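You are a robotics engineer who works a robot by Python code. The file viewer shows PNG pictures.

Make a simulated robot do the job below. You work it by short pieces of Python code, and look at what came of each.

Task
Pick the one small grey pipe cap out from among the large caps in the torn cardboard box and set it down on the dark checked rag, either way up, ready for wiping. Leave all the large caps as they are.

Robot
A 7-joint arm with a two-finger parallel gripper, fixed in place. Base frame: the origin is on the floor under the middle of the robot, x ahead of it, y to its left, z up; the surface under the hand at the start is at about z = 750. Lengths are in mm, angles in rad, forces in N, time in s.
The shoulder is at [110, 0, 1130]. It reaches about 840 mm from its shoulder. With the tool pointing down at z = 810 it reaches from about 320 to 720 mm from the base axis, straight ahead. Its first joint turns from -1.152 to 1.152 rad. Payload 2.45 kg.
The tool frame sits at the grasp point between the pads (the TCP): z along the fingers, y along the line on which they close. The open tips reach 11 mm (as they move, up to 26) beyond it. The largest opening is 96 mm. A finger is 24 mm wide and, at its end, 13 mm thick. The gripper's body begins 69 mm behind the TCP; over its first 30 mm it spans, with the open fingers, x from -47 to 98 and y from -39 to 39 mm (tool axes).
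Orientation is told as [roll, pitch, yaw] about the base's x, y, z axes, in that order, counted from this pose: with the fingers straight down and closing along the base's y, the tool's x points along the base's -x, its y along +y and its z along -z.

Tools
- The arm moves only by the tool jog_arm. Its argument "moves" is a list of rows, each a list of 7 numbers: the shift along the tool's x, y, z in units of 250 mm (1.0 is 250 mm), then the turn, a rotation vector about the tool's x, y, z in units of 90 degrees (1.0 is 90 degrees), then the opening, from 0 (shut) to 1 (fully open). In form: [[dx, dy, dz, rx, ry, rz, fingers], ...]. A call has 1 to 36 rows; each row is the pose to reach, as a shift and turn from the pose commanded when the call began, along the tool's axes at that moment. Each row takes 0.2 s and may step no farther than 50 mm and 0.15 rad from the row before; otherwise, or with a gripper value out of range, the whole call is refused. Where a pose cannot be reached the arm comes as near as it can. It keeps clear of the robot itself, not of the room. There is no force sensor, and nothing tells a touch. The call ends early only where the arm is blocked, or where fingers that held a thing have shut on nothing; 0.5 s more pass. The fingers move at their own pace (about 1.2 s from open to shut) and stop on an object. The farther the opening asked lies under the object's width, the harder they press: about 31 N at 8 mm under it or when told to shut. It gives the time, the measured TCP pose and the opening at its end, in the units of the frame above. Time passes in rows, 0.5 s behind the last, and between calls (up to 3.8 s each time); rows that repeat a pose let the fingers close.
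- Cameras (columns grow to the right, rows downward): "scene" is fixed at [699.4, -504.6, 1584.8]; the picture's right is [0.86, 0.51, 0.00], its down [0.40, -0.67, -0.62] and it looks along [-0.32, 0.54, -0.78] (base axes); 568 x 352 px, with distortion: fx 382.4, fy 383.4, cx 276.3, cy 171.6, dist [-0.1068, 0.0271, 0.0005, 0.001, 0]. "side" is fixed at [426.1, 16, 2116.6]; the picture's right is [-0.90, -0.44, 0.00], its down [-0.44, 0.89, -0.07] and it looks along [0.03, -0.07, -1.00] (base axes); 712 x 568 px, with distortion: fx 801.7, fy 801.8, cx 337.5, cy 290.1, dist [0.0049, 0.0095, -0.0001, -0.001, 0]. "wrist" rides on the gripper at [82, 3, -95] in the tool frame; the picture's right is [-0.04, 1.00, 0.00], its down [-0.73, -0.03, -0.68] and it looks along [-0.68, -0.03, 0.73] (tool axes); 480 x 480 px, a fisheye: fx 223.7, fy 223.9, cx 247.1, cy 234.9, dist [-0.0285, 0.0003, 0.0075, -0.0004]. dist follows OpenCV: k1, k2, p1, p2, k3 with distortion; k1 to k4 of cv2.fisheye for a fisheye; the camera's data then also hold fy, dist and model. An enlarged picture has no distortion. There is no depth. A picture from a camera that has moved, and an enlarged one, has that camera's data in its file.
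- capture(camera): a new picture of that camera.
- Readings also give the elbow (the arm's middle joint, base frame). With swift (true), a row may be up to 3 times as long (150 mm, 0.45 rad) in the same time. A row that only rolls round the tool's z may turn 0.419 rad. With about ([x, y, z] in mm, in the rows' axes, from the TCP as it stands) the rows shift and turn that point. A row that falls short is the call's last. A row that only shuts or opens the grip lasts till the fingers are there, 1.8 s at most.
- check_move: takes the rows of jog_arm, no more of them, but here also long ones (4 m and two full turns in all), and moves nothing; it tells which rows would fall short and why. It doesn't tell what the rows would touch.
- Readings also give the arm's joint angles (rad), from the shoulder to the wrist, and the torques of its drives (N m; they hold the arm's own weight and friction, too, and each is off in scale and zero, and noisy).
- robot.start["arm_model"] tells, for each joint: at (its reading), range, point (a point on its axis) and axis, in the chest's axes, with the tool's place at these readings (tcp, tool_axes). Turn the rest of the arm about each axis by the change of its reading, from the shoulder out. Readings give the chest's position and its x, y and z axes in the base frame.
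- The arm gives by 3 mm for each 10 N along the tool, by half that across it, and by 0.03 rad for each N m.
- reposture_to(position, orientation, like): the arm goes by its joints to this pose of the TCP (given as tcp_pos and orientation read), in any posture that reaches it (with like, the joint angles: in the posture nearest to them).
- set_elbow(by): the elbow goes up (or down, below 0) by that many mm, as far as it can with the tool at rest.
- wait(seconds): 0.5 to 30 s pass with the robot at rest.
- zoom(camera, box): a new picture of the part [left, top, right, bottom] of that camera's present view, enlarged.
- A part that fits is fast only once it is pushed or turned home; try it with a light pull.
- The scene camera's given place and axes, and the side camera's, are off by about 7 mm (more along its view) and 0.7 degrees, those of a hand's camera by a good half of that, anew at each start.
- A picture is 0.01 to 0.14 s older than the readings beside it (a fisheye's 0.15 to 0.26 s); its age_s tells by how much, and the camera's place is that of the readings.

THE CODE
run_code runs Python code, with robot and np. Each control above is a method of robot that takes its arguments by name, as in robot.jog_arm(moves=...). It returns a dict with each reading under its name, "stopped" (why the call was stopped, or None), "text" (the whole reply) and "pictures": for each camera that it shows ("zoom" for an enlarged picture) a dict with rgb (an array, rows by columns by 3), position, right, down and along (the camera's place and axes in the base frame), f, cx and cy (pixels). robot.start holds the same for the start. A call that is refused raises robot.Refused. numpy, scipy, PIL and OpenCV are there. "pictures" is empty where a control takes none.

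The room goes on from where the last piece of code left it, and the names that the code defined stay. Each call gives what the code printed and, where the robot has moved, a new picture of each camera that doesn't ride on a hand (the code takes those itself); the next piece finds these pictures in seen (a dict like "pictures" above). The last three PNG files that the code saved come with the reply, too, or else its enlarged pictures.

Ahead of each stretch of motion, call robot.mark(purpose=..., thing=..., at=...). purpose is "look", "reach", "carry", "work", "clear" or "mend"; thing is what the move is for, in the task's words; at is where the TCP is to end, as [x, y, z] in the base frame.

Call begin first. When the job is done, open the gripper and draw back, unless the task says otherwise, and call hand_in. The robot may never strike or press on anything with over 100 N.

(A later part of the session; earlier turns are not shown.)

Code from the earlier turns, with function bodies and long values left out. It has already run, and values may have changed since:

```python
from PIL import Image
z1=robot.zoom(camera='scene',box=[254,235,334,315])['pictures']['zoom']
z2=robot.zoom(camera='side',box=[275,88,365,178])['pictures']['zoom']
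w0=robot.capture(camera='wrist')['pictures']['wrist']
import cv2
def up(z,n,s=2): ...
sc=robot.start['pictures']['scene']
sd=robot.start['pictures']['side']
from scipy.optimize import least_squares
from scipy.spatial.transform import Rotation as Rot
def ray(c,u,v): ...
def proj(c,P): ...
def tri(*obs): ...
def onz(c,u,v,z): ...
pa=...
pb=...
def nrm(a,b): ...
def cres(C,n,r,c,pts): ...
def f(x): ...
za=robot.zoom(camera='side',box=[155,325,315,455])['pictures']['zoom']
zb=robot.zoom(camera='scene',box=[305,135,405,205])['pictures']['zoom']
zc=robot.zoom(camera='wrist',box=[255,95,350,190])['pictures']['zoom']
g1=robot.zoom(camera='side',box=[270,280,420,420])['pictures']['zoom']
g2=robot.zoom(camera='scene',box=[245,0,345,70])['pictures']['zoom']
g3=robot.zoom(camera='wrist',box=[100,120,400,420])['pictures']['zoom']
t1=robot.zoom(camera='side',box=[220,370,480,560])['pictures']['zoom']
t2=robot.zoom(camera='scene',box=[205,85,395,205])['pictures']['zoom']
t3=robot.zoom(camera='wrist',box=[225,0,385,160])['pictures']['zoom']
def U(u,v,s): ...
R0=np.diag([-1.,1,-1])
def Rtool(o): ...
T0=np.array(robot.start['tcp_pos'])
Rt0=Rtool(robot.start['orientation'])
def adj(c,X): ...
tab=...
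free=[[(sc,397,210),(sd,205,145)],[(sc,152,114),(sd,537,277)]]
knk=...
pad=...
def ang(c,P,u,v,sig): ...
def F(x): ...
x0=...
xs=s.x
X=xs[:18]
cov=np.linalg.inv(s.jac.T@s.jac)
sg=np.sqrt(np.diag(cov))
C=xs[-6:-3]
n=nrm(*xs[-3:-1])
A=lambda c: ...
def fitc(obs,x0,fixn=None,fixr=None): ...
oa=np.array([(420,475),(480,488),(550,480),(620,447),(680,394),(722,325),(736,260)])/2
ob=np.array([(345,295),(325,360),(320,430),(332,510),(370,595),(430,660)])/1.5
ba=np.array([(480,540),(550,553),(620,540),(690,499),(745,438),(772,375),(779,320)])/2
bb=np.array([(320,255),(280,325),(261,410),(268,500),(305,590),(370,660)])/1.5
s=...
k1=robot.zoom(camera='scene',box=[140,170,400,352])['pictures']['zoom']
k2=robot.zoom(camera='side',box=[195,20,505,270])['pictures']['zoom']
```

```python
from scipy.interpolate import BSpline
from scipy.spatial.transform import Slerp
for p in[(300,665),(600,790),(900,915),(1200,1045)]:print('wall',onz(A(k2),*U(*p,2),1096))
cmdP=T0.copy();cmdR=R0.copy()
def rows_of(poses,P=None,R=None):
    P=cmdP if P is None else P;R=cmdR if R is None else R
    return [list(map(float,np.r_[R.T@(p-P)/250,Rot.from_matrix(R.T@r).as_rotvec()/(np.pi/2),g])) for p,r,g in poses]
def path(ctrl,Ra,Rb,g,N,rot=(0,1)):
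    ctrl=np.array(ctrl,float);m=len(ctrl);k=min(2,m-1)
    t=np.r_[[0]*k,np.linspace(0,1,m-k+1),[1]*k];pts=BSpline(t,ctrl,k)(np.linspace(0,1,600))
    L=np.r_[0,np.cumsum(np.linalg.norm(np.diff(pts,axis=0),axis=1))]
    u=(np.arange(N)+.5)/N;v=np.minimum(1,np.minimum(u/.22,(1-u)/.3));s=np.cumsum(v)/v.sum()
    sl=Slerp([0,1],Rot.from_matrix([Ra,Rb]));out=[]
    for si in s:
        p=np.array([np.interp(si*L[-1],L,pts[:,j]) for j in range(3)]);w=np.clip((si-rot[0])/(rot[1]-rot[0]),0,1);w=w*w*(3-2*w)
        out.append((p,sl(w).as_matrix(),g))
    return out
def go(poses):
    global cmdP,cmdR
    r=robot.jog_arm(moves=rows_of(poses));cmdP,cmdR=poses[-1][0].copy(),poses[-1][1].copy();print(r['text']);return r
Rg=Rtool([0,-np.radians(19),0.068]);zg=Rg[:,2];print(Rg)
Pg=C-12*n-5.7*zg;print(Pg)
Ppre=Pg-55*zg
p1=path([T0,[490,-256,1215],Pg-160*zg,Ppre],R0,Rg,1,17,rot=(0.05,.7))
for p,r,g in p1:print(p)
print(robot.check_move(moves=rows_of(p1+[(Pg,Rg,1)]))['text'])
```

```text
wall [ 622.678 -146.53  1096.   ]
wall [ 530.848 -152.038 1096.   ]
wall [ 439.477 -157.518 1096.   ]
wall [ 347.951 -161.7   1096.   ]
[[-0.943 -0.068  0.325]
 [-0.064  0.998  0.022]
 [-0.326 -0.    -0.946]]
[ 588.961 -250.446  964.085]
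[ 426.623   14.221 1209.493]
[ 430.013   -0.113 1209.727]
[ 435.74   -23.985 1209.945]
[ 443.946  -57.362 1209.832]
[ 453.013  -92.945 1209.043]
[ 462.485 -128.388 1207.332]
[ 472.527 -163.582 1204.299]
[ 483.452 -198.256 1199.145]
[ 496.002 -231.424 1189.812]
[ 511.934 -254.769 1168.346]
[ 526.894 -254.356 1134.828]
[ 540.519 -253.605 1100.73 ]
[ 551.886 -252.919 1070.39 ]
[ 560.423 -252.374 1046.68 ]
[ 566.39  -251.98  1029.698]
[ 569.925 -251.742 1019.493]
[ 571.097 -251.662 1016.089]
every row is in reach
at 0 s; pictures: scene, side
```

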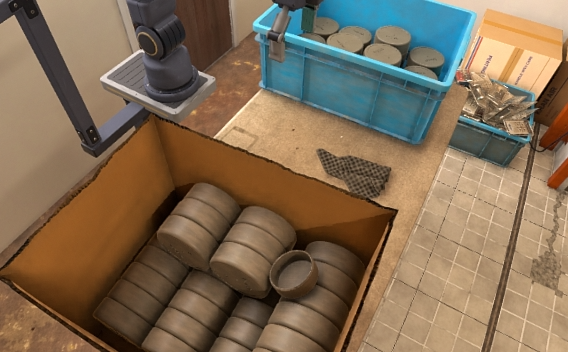

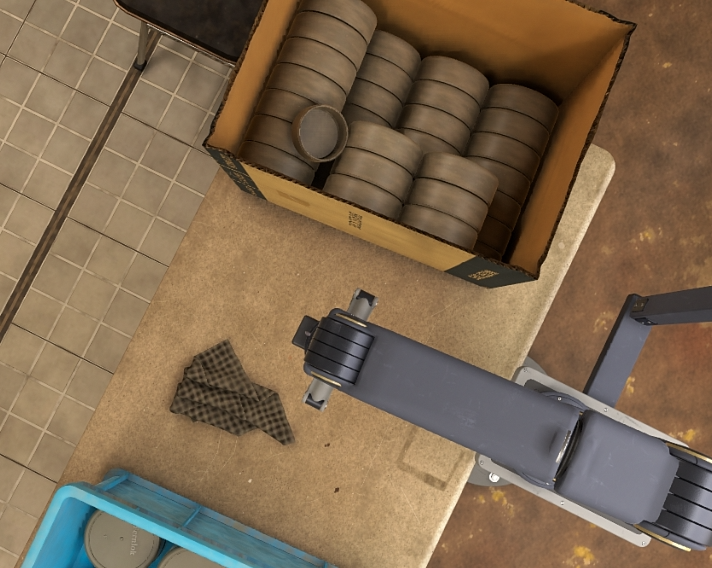

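```python
robot.mark(purpose='reach',thing='small grey pipe cap',at=[float(v) for v in Pg])
r=go(p1)
T1=np.array(r['tcp_pos']);Rt1=Rtool(r['orientation'])
w1=robot.zoom(camera='wrist',box=[110,60,390,320])['pictures']['zoom'];w1['cam']=2;w1['Rt']=Rt1
s1=robot.zoom(camera='scene',box=[220,180,360,320])['pictures']['zoom'];s1['cam']=0
def circ(C,n,r,N=60):
    a=np.cross(n,[0,1,0]);a/=np.linalg.norm(a);b=np.cross(n,a);t=np.linspace(0,2*np.pi,N,endpoint=False)
    return C+r*(np.outer(np.cos(t),a)+np.outer(np.sin(t),b))
def ov(c,P,name,s=2):
    im=cv2.resize(c['rgb'],None,fx=s,fy=s,interpolation=cv2.INTER_CUBIC)
    for u,v in proj(A(c),P):cv2.circle(im,(int(round((u+.5)*s-.5)),int(round((v+.5)*s-.5))),2,(255,0,0),-1)
    Image.fromarray(im).save(name)
tips=np.array([T1+Rt1@[sx*11.7,sy*48,10.7] for sx in(-1,1) for sy in(-1,1)]+[T1+Rt1@[sx*13.5,sy*61.5,-35.7] for sx in(-1,1) for sy in(-1,1)])
ov(w1,np.r_[circ(C,n,39),tips],'a.png');ov(s1,np.r_[circ(C,n,39),tips],'b.png')
```

```text
t: 3.8
tcp_pos: [571.1, -252.3, 1016.7]
orientation: [0.001, -0.333, 0.066]
gripper_width: 95.9
joint angles: [0.464, 0.632, -0.173, 1.578, 0.466, 0.723, -0.977]
joint torques: [0.67, -11.47, -0.36, -3.7, 0.28, -0.46, -0.05]
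elbow: [297.7, -98.5, 1374.9]
joints allow a turn about the tool's z of: [4.363, -2.618]
chest position: [110.0, -0.5, 1130.1]
chest axes: [[1.0, 0.0, 0.0], [0.0, 1.0, 0.0], [0.0, 0.0, 1.0]]
at 4 s; pictures: scene, side, a.png, b.png
```

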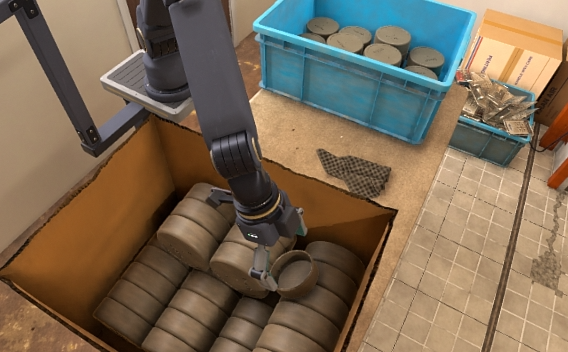

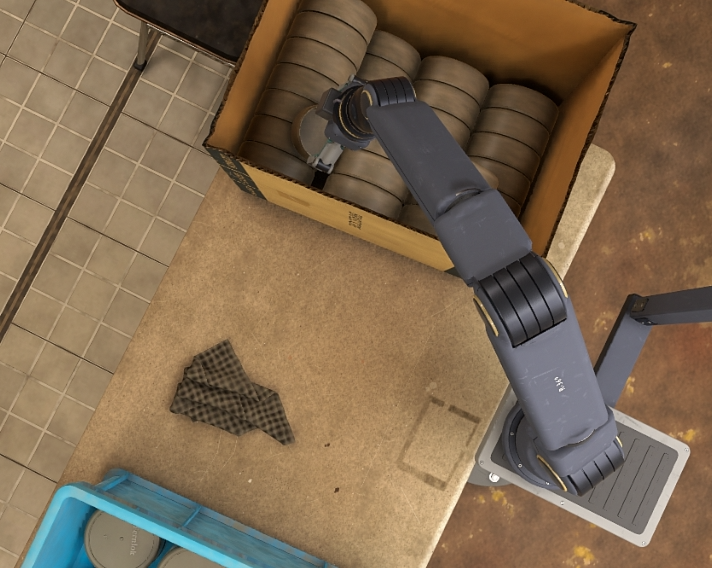

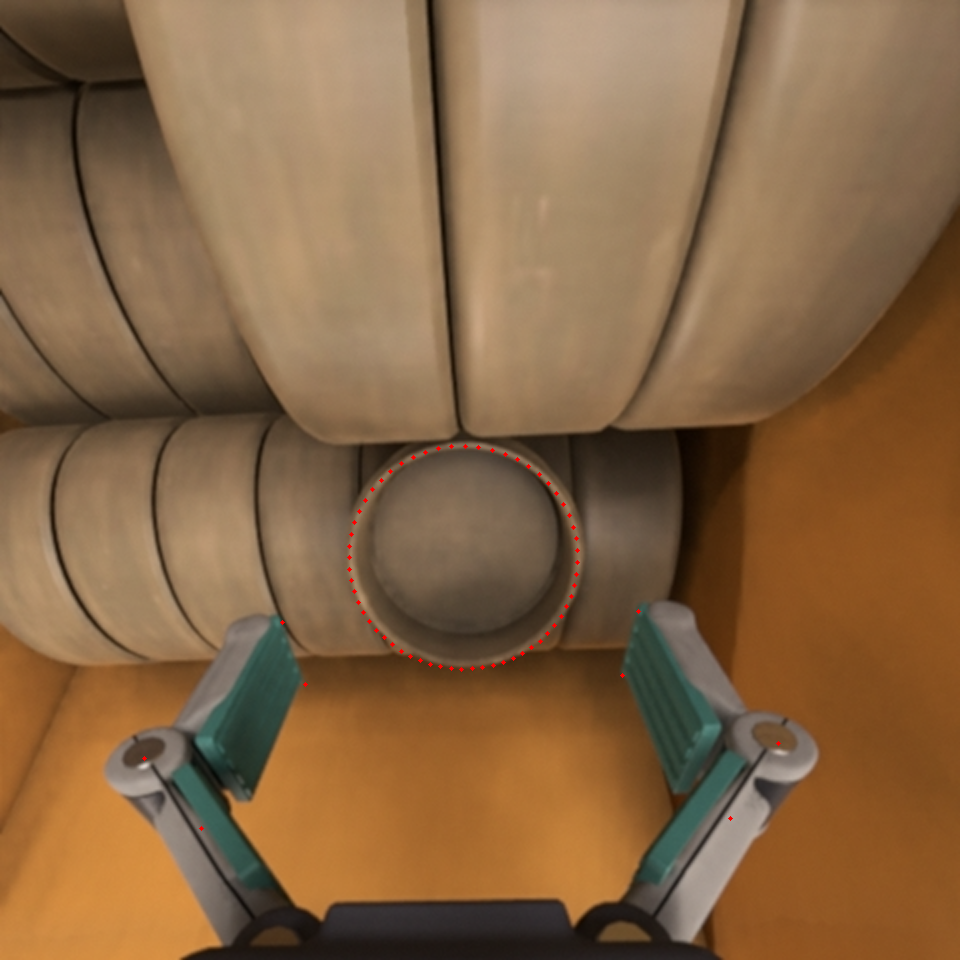

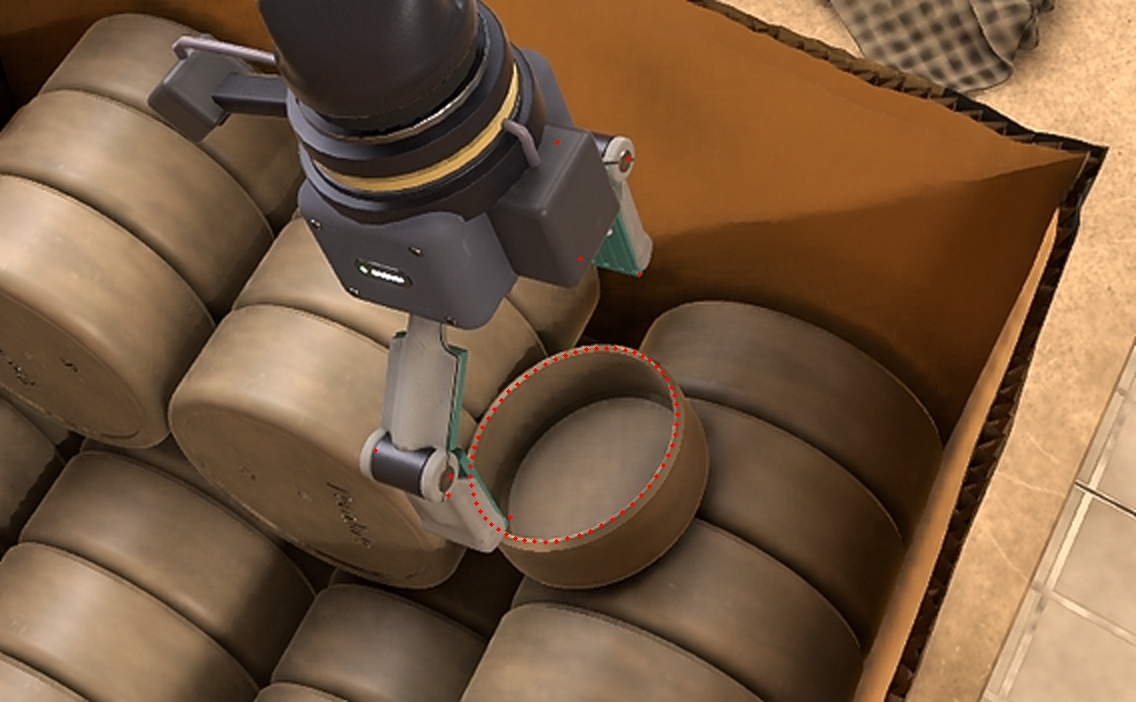

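```python
Pg2=Pg+np.array([-0.3,1.0,-0.3])
robot.mark(purpose='reach',thing='small grey pipe cap',at=[float(v) for v in Pg2])
p2=[(Ppre+(Pg2-Ppre)*a,Rg,1) for a in(.15,.45,.75,.93,1)]+[(Pg2,Rg,0.72)]
r=go(p2)
T2=np.array(r['tcp_pos']);Rt2=Rtool(r['orientation'])
w2=robot.zoom(camera='wrist',box=[130,110,370,350])['pictures']['zoom'];w2['cam']=2;w2['Rt']=Rt2
s2=robot.zoom(camera='scene',box=[220,190,360,330])['pictures']['zoom'];s2['cam']=0
ov(w2,circ(C,n,39),'a.png');ov(s2,circ(C,n,39),'b.png')
```

```text
t: 6.3
tcp_pos: [588.7, -250.5, 962.2]
orientation: [0.001, -0.333, 0.066]
gripper_width: 80.7
joint angles: [0.471, 0.761, -0.133, 1.541, 0.497, 0.625, -0.995]
joint torques: [0.2, -12.1, -0.46, -3.74, 0.19, -0.33, -0.02]
elbow: [322.4, -114.6, 1344.3]
joints allow a turn about the tool's z of: [4.363, -2.793]
chest position: [110.0, -0.5, 1130.1]
chest axes: [[1.0, 0.0, 0.0], [0.0, 1.0, 0.0], [0.0, 0.0, 1.0]]
at 6 s; pictures: scene, side, a.png, b.png
```

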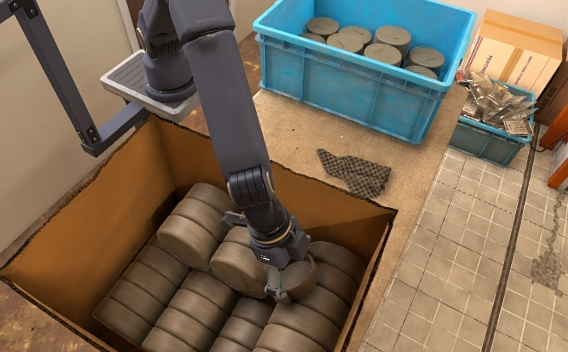

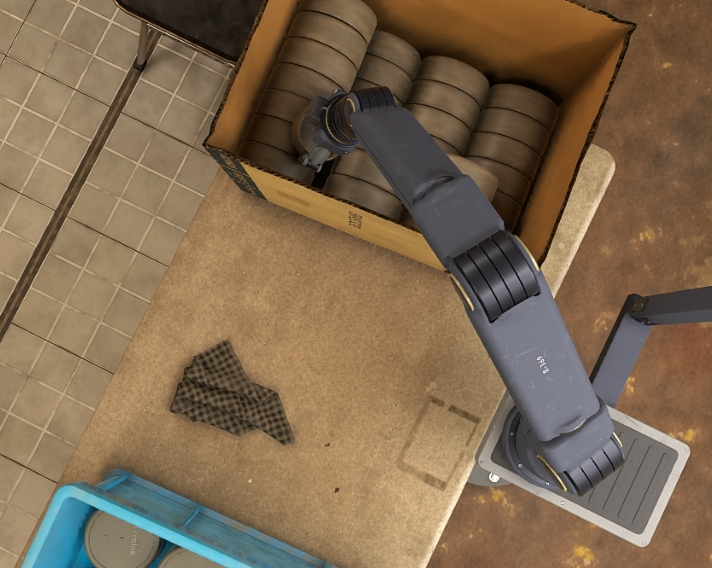

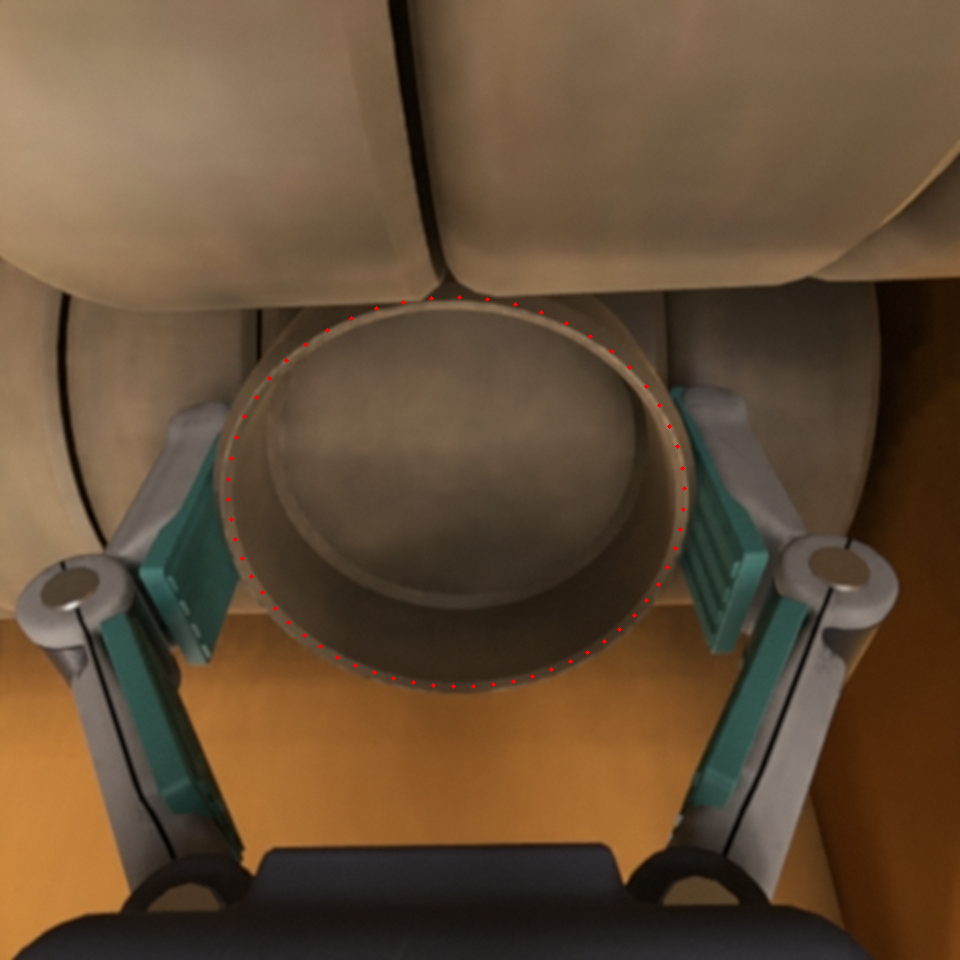

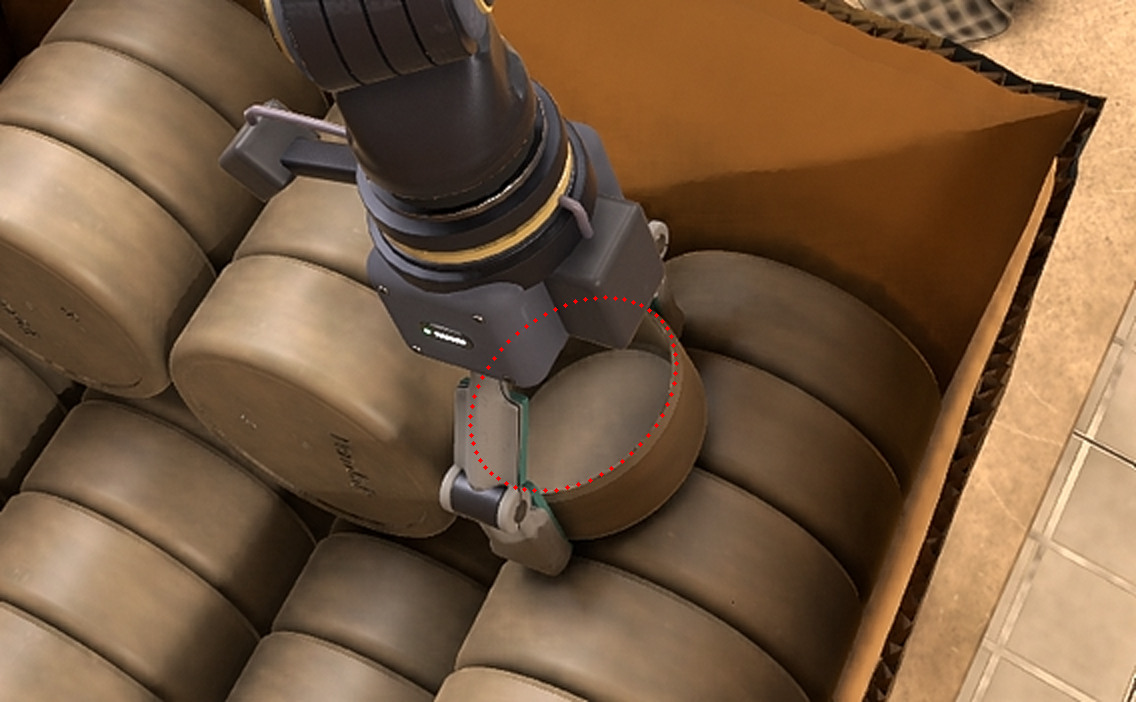

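```python
Ct=Rt2.T@(C+[0.5,0.3,0]-T2);nt=Rt2.T@n;print(Ct,nt)
print('crate rim corner',tri((A(sc),447,90),(A(sd),55,487)))
Rp=Rtool([0,np.radians(9.8),0.15]);print(Rp@nt)
B=np.array([570,178,763.])
Pp=B-Rp@(Ct-31*nt);print(Pp)
Pab=Pp+[0,0,30]
p3=path([Pg2,[578,-252,1090],[560,-245,1215],[545,-60,1215],[565,178,1040],Pab],Rg,Rp,0.72,28,rot=(.12,.85))
for p,r_,g in p3:print(p)
print(max(np.linalg.norm(a[0]-b[0]) for a,b in zip(p3,p3[1:])))
print(robot.check_move(moves=rows_of(p3+[(Pp-[0,0,18],Rp,.72)]))['text'])
```

```text
[ 1.026  0.32  -7.588] [ 0.198  0.001 -0.98 ]
crate rim corner (array([692.646, 368.776, 971.02 ]), [6.1, 6.1])
[-0.028 -0.003  1.   ]
[568.902 177.555 786.336]
[ 588.365 -249.516  967.29 ]
[ 587.466 -249.714  977.803]
[ 585.935 -250.004  995.322]
[ 583.719 -250.314 1019.844]
[ 580.715 -250.515 1051.36 ]
[ 576.735 -250.36  1089.848]
[ 571.665 -249.393 1132.876]
[ 565.446 -243.505 1175.08 ]
[ 558.938 -213.635 1204.38 ]
[ 554.182 -171.923 1214.231]
[ 550.889 -128.787 1213.612]
[ 549.422  -86.426 1204.852]
[ 549.487  -45.787 1189.887]
[ 550.704   -7.072 1170.488]
[ 552.785   29.838 1147.892]
[ 555.515   65.101 1122.862]
[ 558.271   96.526 1093.231]
[ 560.714  122.312 1058.549]
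[ 562.812  142.332 1020.213]
[564.574 157.058 979.52 ]
[565.894 166.337 941.991]
[566.869 171.864 908.935]
[567.585 174.968 880.741]
[568.106 176.561 857.586]
[568.473 177.269 839.546]
[568.717 177.51  826.653]
[568.856 177.555 818.915]
[568.902 177.555 816.336]
43.33637086456337
every row is in reach
at 6 s; pictures: scene, side
```

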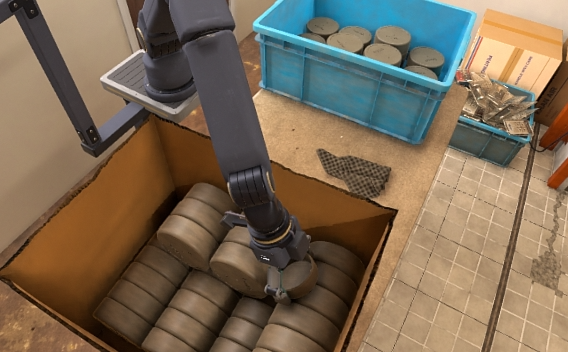

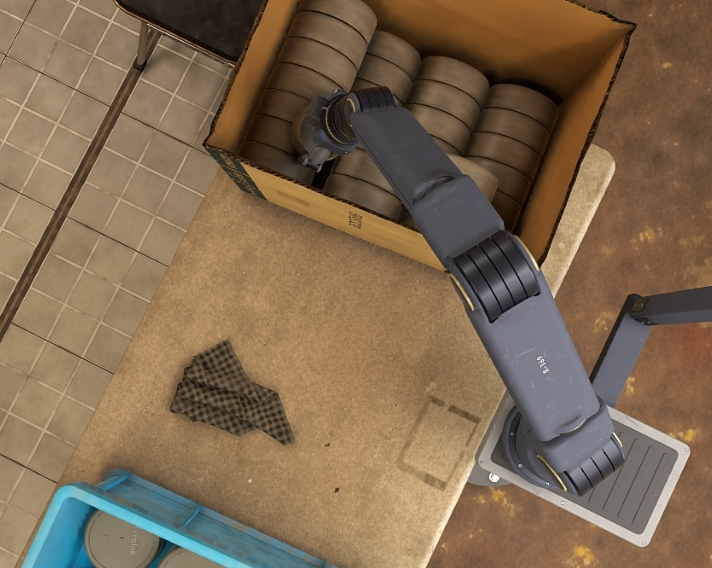

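```python
robot.mark(purpose='carry',thing='small grey pipe cap',at=[float(v) for v in Pp])
r=go(p3)
T3=np.array(r['tcp_pos']);Rt3=Rtool(r['orientation'])
w3=robot.zoom(camera='wrist',box=[130,110,370,350])['pictures']['zoom'];w3['cam']=2;w3['Rt']=Rt3
w3b=robot.zoom(camera='wrist',box=[130,10,370,250])['pictures']['zoom'];w3b['cam']=2;w3b['Rt']=Rt3
s3=robot.zoom(camera='scene',box=[305,125,415,205])['pictures']['zoom'];s3['cam']=0
ov(w3,circ(T3+Rt3@Ct,Rt3@nt,39),'a.png');ov(s3,circ(T3+Rt3@Ct,Rt3@nt,39),'b.png');up(w3b,'c.png')
```

```text
t: 12.2
tcp_pos: [566.4, 174.5, 817.2]
orientation: [-0.002, 0.171, 0.146]
gripper_width: 80.7
joint angles: [-0.384, 1.162, -0.056, 1.25, 0.108, 0.902, 0.134]
joint torques: [0.2, -13.31, -0.17, -3.0, 0.05, 0.26, -0.05]
elbow: [394.8, 113.1, 1233.3]
joints allow a turn about the tool's z of: [3.316, -3.665]
chest position: [110.0, -0.5, 1130.1]
chest axes: [[1.0, 0.0, 0.0], [0.0, 1.0, 0.0], [0.0, 0.0, 1.0]]
at 12 s; pictures: scene, side, a.png, b.png, c.png
```

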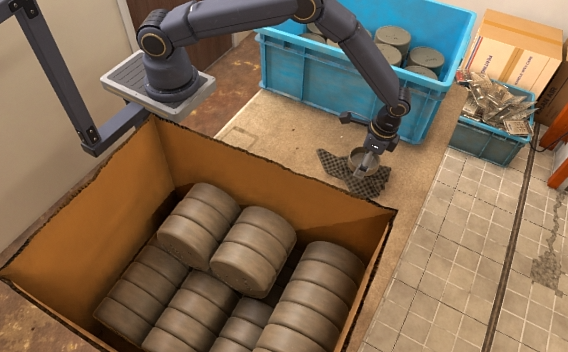

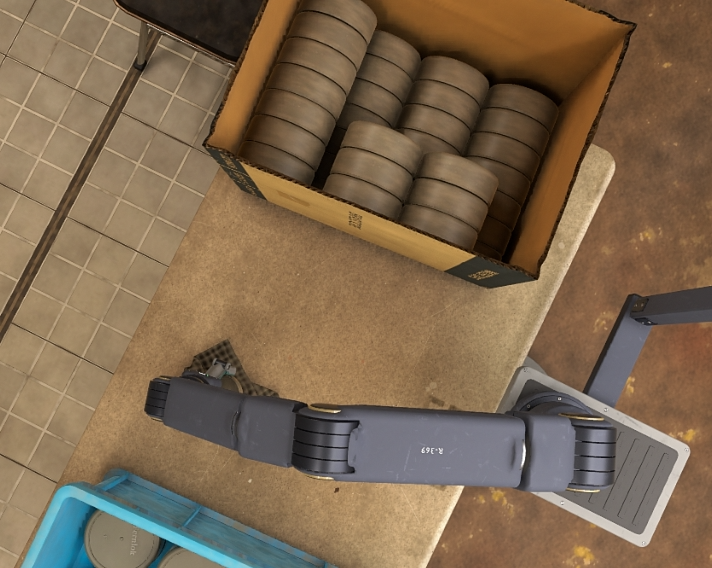

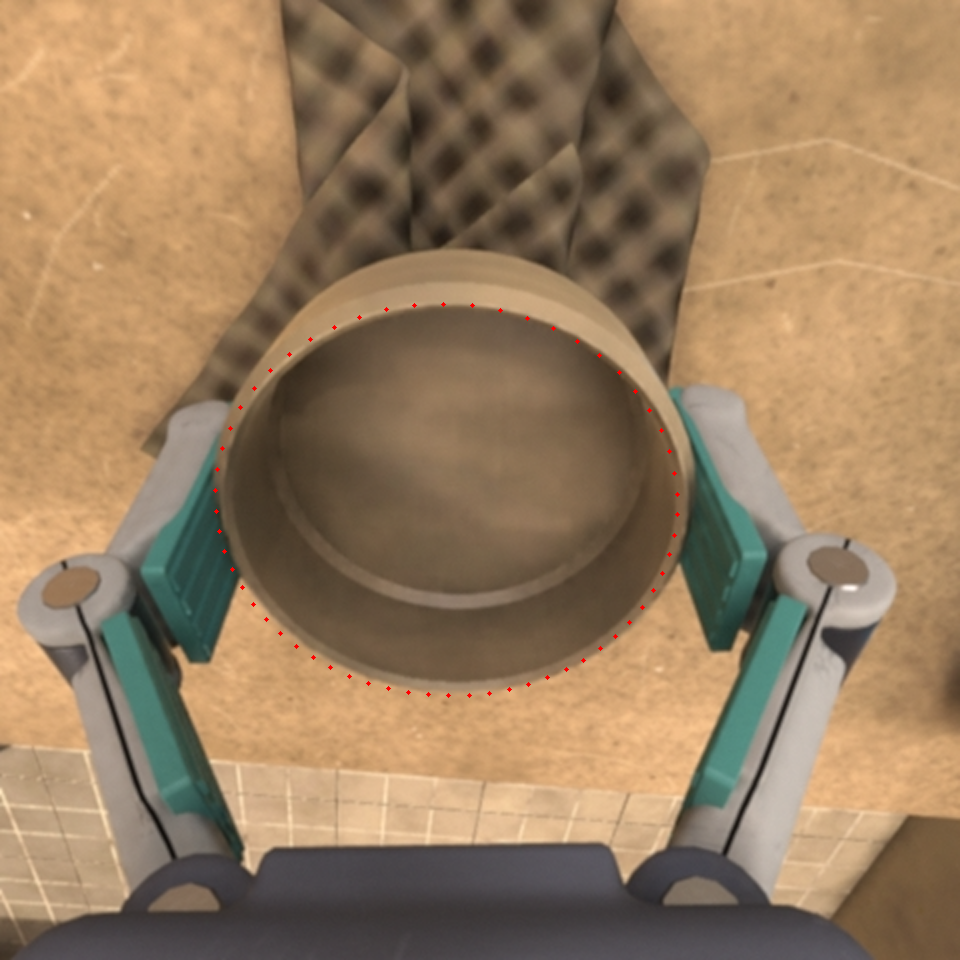

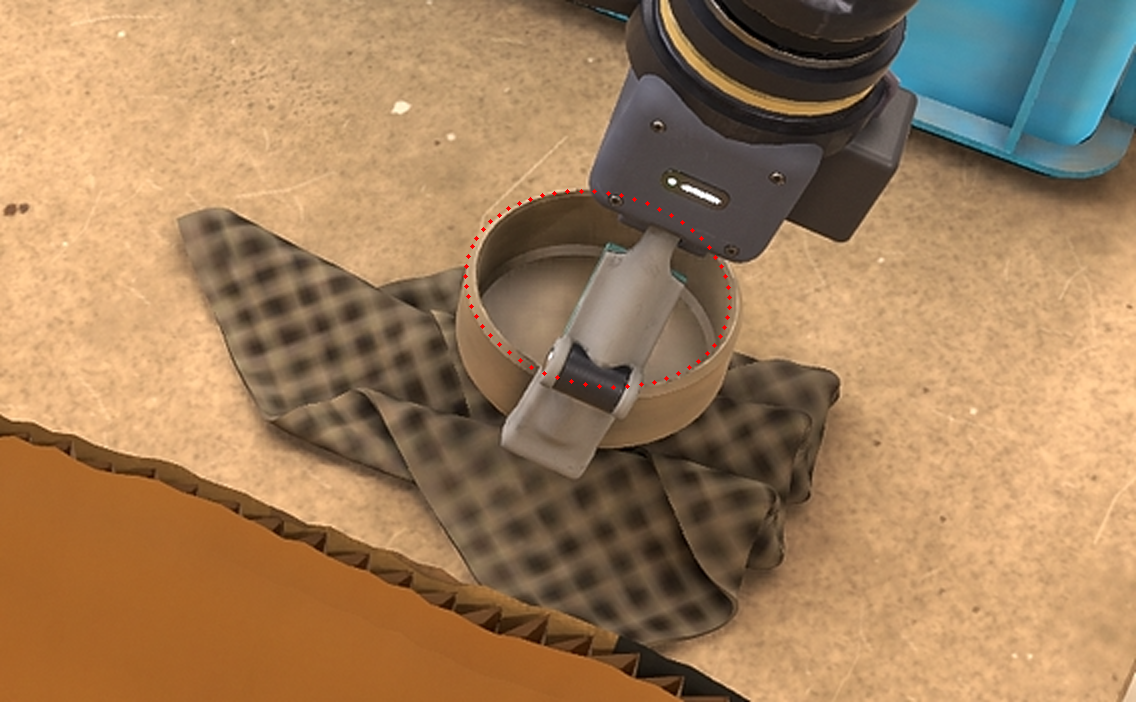

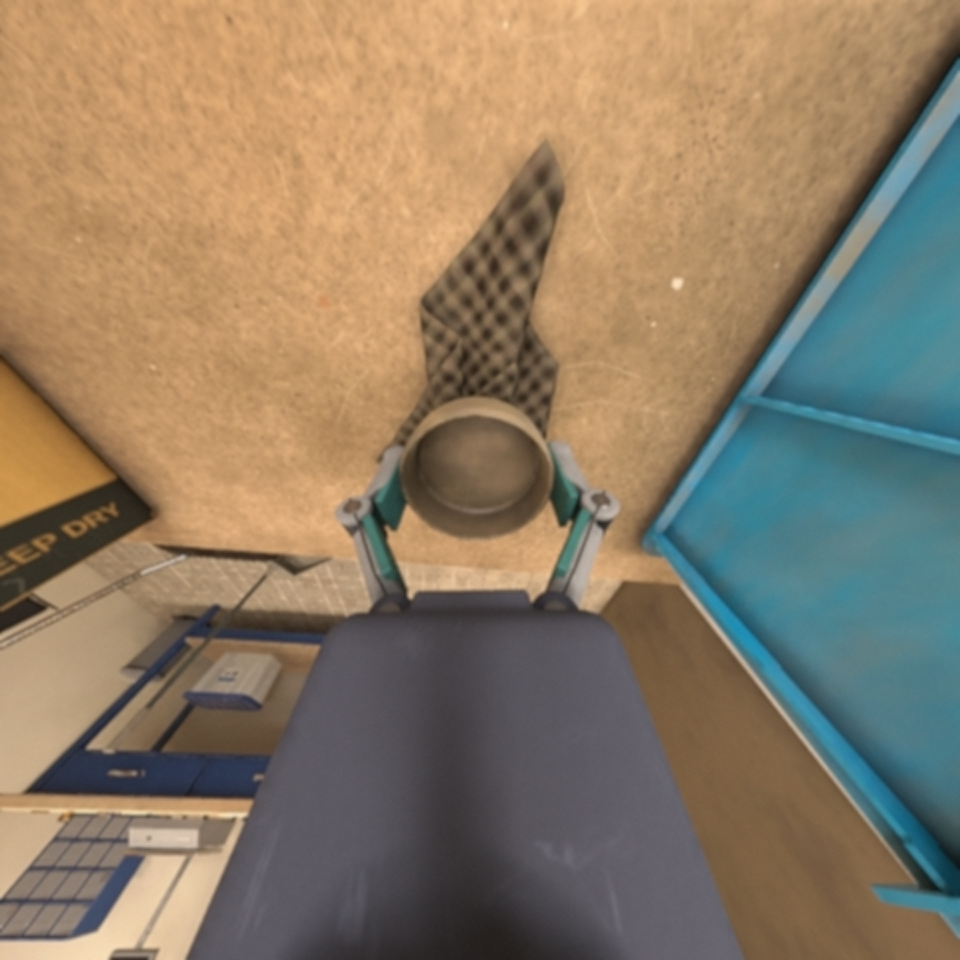

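```python
print('tcp from cam',w3['position']-Rt3@(Rt2.T@(w2['position']-T2)))
for nm,o in dict(speck=[(t2,*U(806,306,2)),(zc,425,162),(t1,*U(164,657,2)),(w3b,*U(677,283,2))],orange=[(zc,72,233),(g1,*U(197,474,1.5)),(w3b,*U(323,301,2))],f1=[(za,470,337),(zb,193,172),(zc,208,248),(w3,*U(407,68,2))],f2=[(za,403,415),(zb,234,127),(zc,267,266),(w3,*U(573,142,2))],c=[(za,324,59),(zc,94,395),(w3,*U(141,446,2))],kink=[(zb,262,74),(zc,357,244),(w3,*U(830,140,2))],kink2=[(zb,310,76),(zc,360,284),(w3,*U(838,262,2))]).items():
    print(nm,tri(*[(A(c),u,v) for c,u,v in o]))
print(robot.capture(camera='wrist')['text'])
```

```text
tcp from cam [566.237 176.463 814.782]
speck (array([461.8  , 285.063, 746.214]), [0.9, 0.9, 1.1, 2.7])
orange (array([493.008,  71.081, 747.109]), [0.7, 1.4, 2.1])
f1 (array([504.462, 158.871, 753.094]), [0.1, 3.3, 0.3, 3.3])
f2 (array([513.379, 195.297, 760.976]), [0.6, 1.7, 1.4, 3.4])
c (array([602.622,  88.935, 748.952]), [1.0, 1.9, 2.5])
kink (array([507.113, 256.047, 743.754]), [1.0, 2.3, 2.8])
kink2 (array([532.327, 266.019, 746.156]), [1.3, 1.0, 2.2])
taken
at 12 s; pictures: none, as the robot has not moved
```

```python
Pp2=Pp+[1,0,-3]
robot.mark(purpose='carry',thing='small grey pipe cap',at=[float(v) for v in Pp2])
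r=go([(Pab+(Pp2-Pab)*a,Rp,.72) for a in(.2,.5,.75,.9,1)])
def look():
    global w4,s4,T4,Rt4
    T4=np.array(r['tcp_pos']);Rt4=Rtool(r['orientation'])
    w4=robot.zoom(camera='wrist',box=[130,110,370,350])['pictures']['zoom'];w4['cam']=2;w4['Rt']=Rt4
    s4=robot.zoom(camera='scene',box=[305,125,415,205])['pictures']['zoom'];s4['cam']=0
    up(w4,'a.png');up(s4,'b.png')
    print('tcp from cam',w4['position']-Rt4@(Rt2.T@(w2['position']-T2)),'cmd',cmdP)
look()
```

```text
t: 13.4
tcp_pos: [569.3, 175.5, 783.5]
orientation: [-0.002, 0.171, 0.148]
gripper_width: 80.7
joint angles: [-0.38, 1.248, -0.052, 1.19, 0.11, 0.874, 0.134]
joint torques: [0.01, -13.87, -0.33, -2.67, 0.05, 0.27, -0.02]
elbow: [401.5, 117.7, 1207.4]
joints allow a turn about the tool's z of: [3.316, -3.665]
chest position: [110.0, -0.5, 1130.1]
chest axes: [[1.0, 0.0, 0.0], [0.0, 1.0, 0.0], [0.0, 0.0, 1.0]]
tcp from cam [568.522 176.091 781.782] cmd [569.902 177.555 783.336]
at 13 s; pictures: scene, side, a.png, b.png
```

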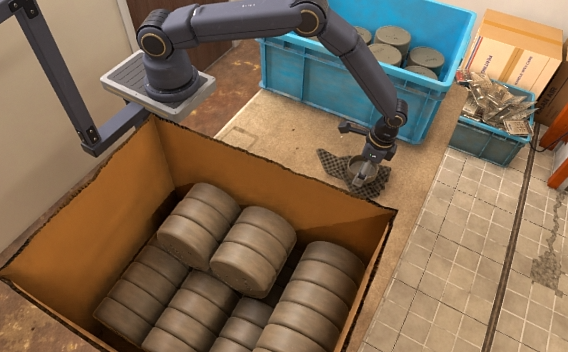

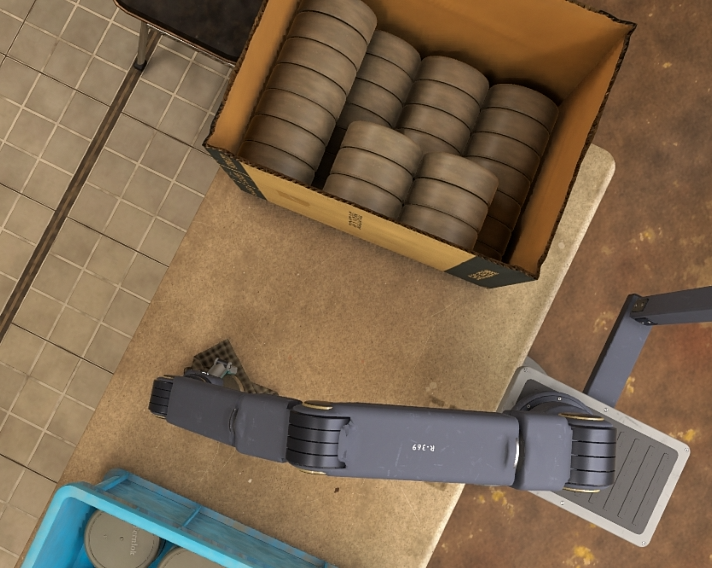

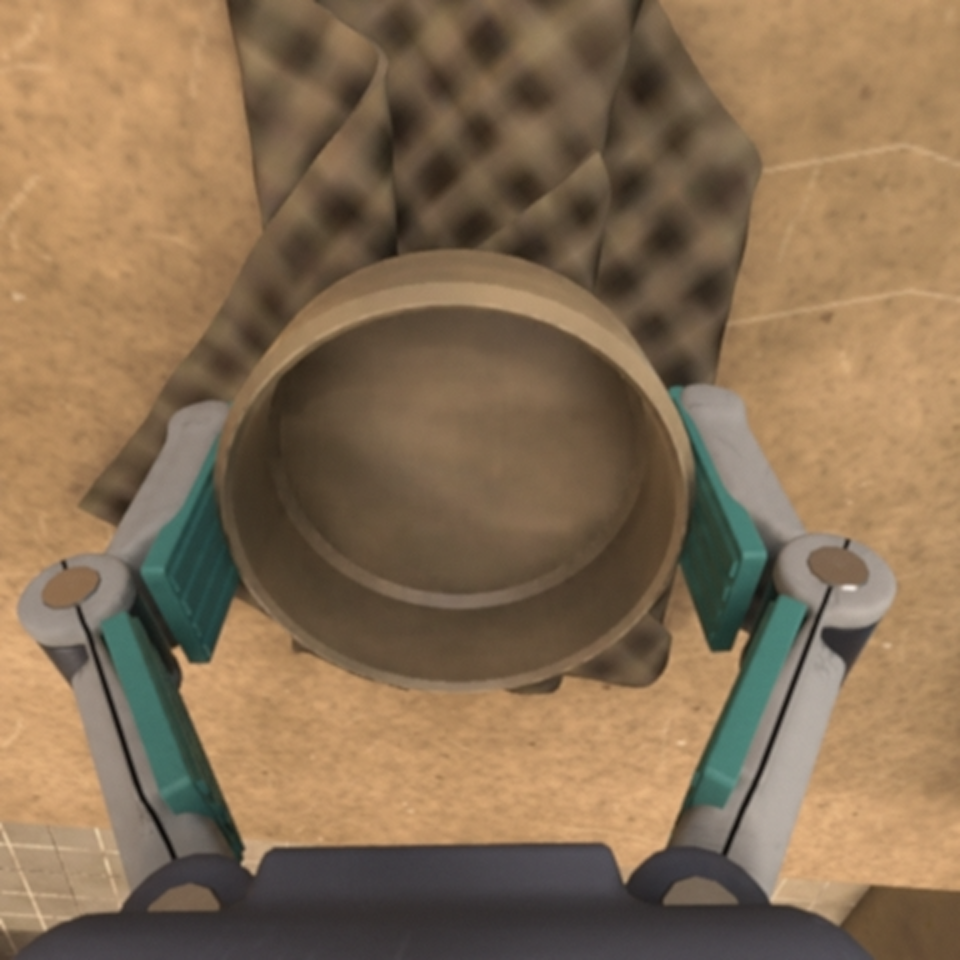

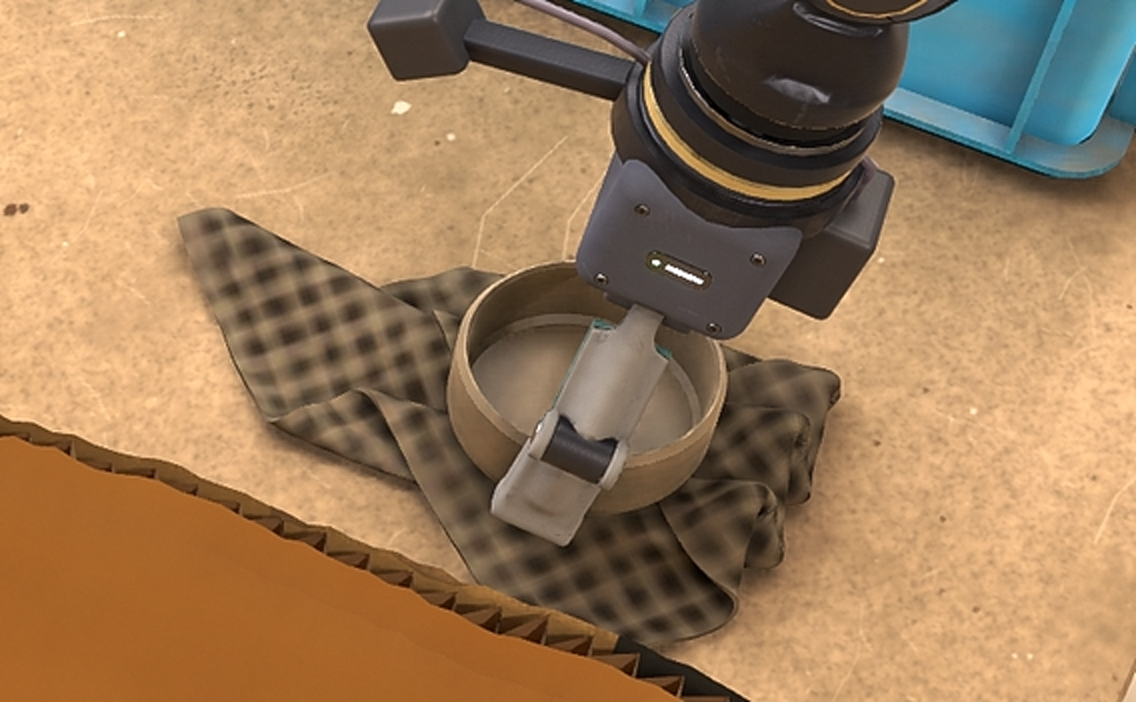

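```python
Pp3=Pp2+[0,0,-6]
robot.mark(purpose='carry',thing='small grey pipe cap',at=[float(v) for v in Pp3])
r=go([(Pp2+(Pp3-Pp2)*a,Rp,.72) for a in(.55,1)])
look()
```

```text
t: 14.1
tcp_pos: [569.3, 175.9, 778.2]
orientation: [-0.002, 0.171, 0.148]
gripper_width: 80.7
joint angles: [-0.38, 1.262, -0.052, 1.183, 0.11, 0.867, 0.134]
joint torques: [0.32, -13.2, -0.05, -2.63, 0.04, 0.21, -0.05]
elbow: [402.8, 118.1, 1201.0]
joints allow a turn about the tool's z of: [3.316, -3.665]
chest position: [110.0, -0.5, 1130.1]
chest axes: [[1.0, 0.0, 0.0], [0.0, 1.0, 0.0], [0.0, 0.0, 1.0]]
tcp from cam [567.422 177.491 776.782] cmd [569.902 177.555 777.336]
at 14 s; pictures: scene, side, a.png, b.png
```

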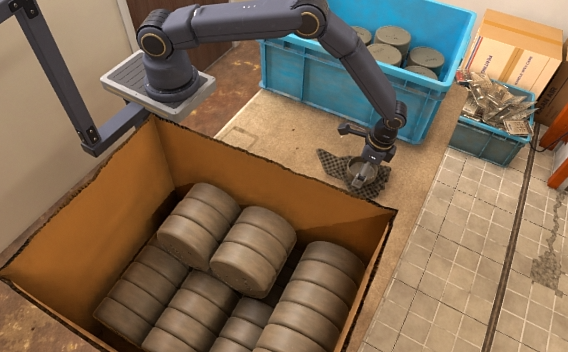

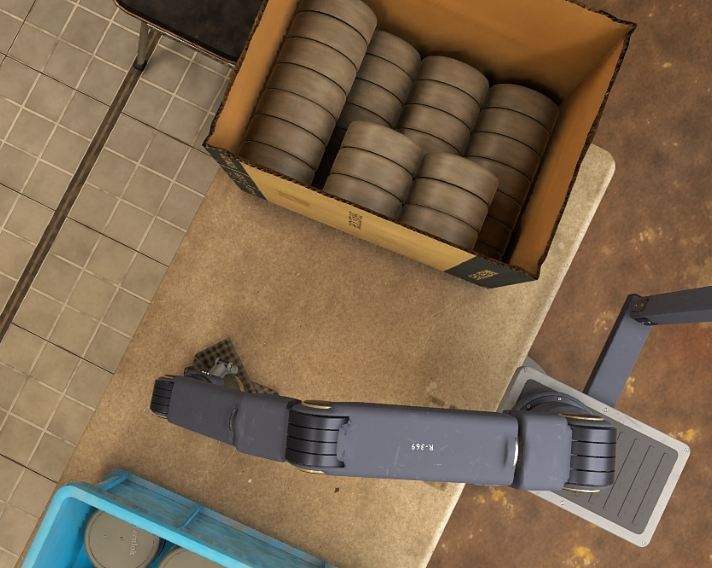

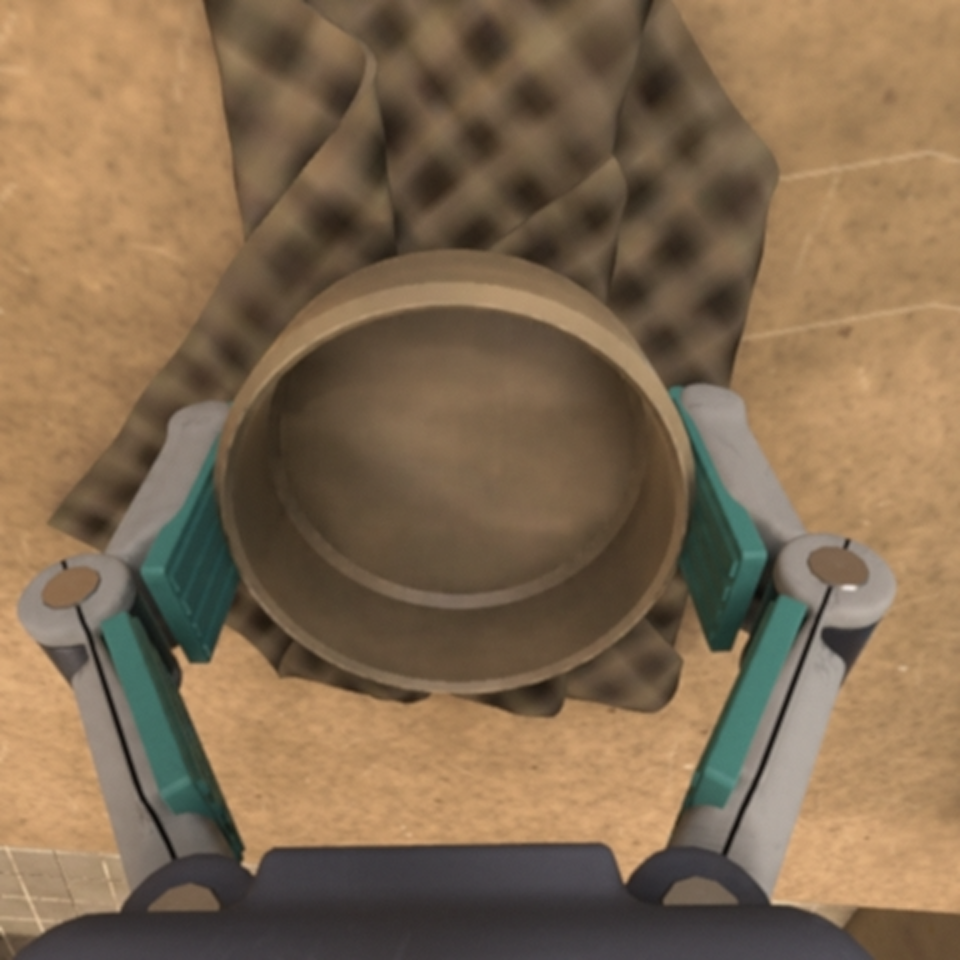

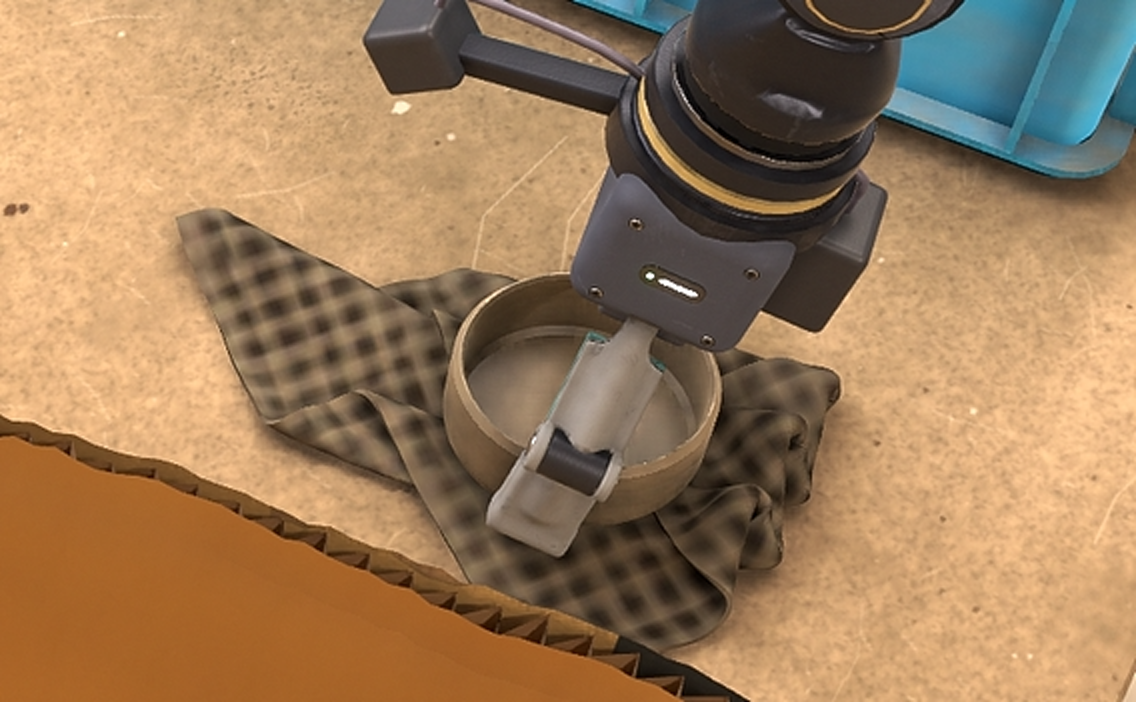

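```python
Pe=Pp3+[0,-10,150]
robot.mark(purpose='clear',thing='small grey pipe cap',at=[float(v) for v in Pe])
r=go([(Pp3,Rp,1)]+path([Pp3,Pp3+[0,0,100],Pe],Rp,Rtool([0,0.05,0.15]),1,7,rot=(.3,1)))
e1=robot.zoom(camera='scene',box=[305,125,415,205])['pictures']['zoom']
e2=robot.zoom(camera='wrist',box=[170,90,330,250])['pictures']['zoom']
k3=robot.zoom(camera='side',box=[195,20,505,270])['pictures']['zoom']
up(e1,'a.png');up(e2,'b.png',1.5);Image.fromarray(np.hstack([k2['rgb'],k3['rgb']])).save('c.png')
```

```text
t: 17.1
tcp_pos: [568.4, 166.4, 927.1]
orientation: [0.001, 0.055, 0.148]
gripper_width: 95.9
joint angles: [-0.387, 0.85, -0.072, 1.457, 0.086, 0.89, 0.134]
joint torques: [-0.14, -12.64, -0.46, -3.08, 0.0, 0.09, 0.02]
elbow: [354.5, 97.3, 1322.7]
joints allow a turn about the tool's z of: [3.491, -3.84]
chest position: [110.0, -0.5, 1130.1]
chest axes: [[1.0, 0.0, 0.0], [0.0, 1.0, 0.0], [0.0, 0.0, 1.0]]
at 17 s; pictures: scene, side, a.png, b.png, c.png
```

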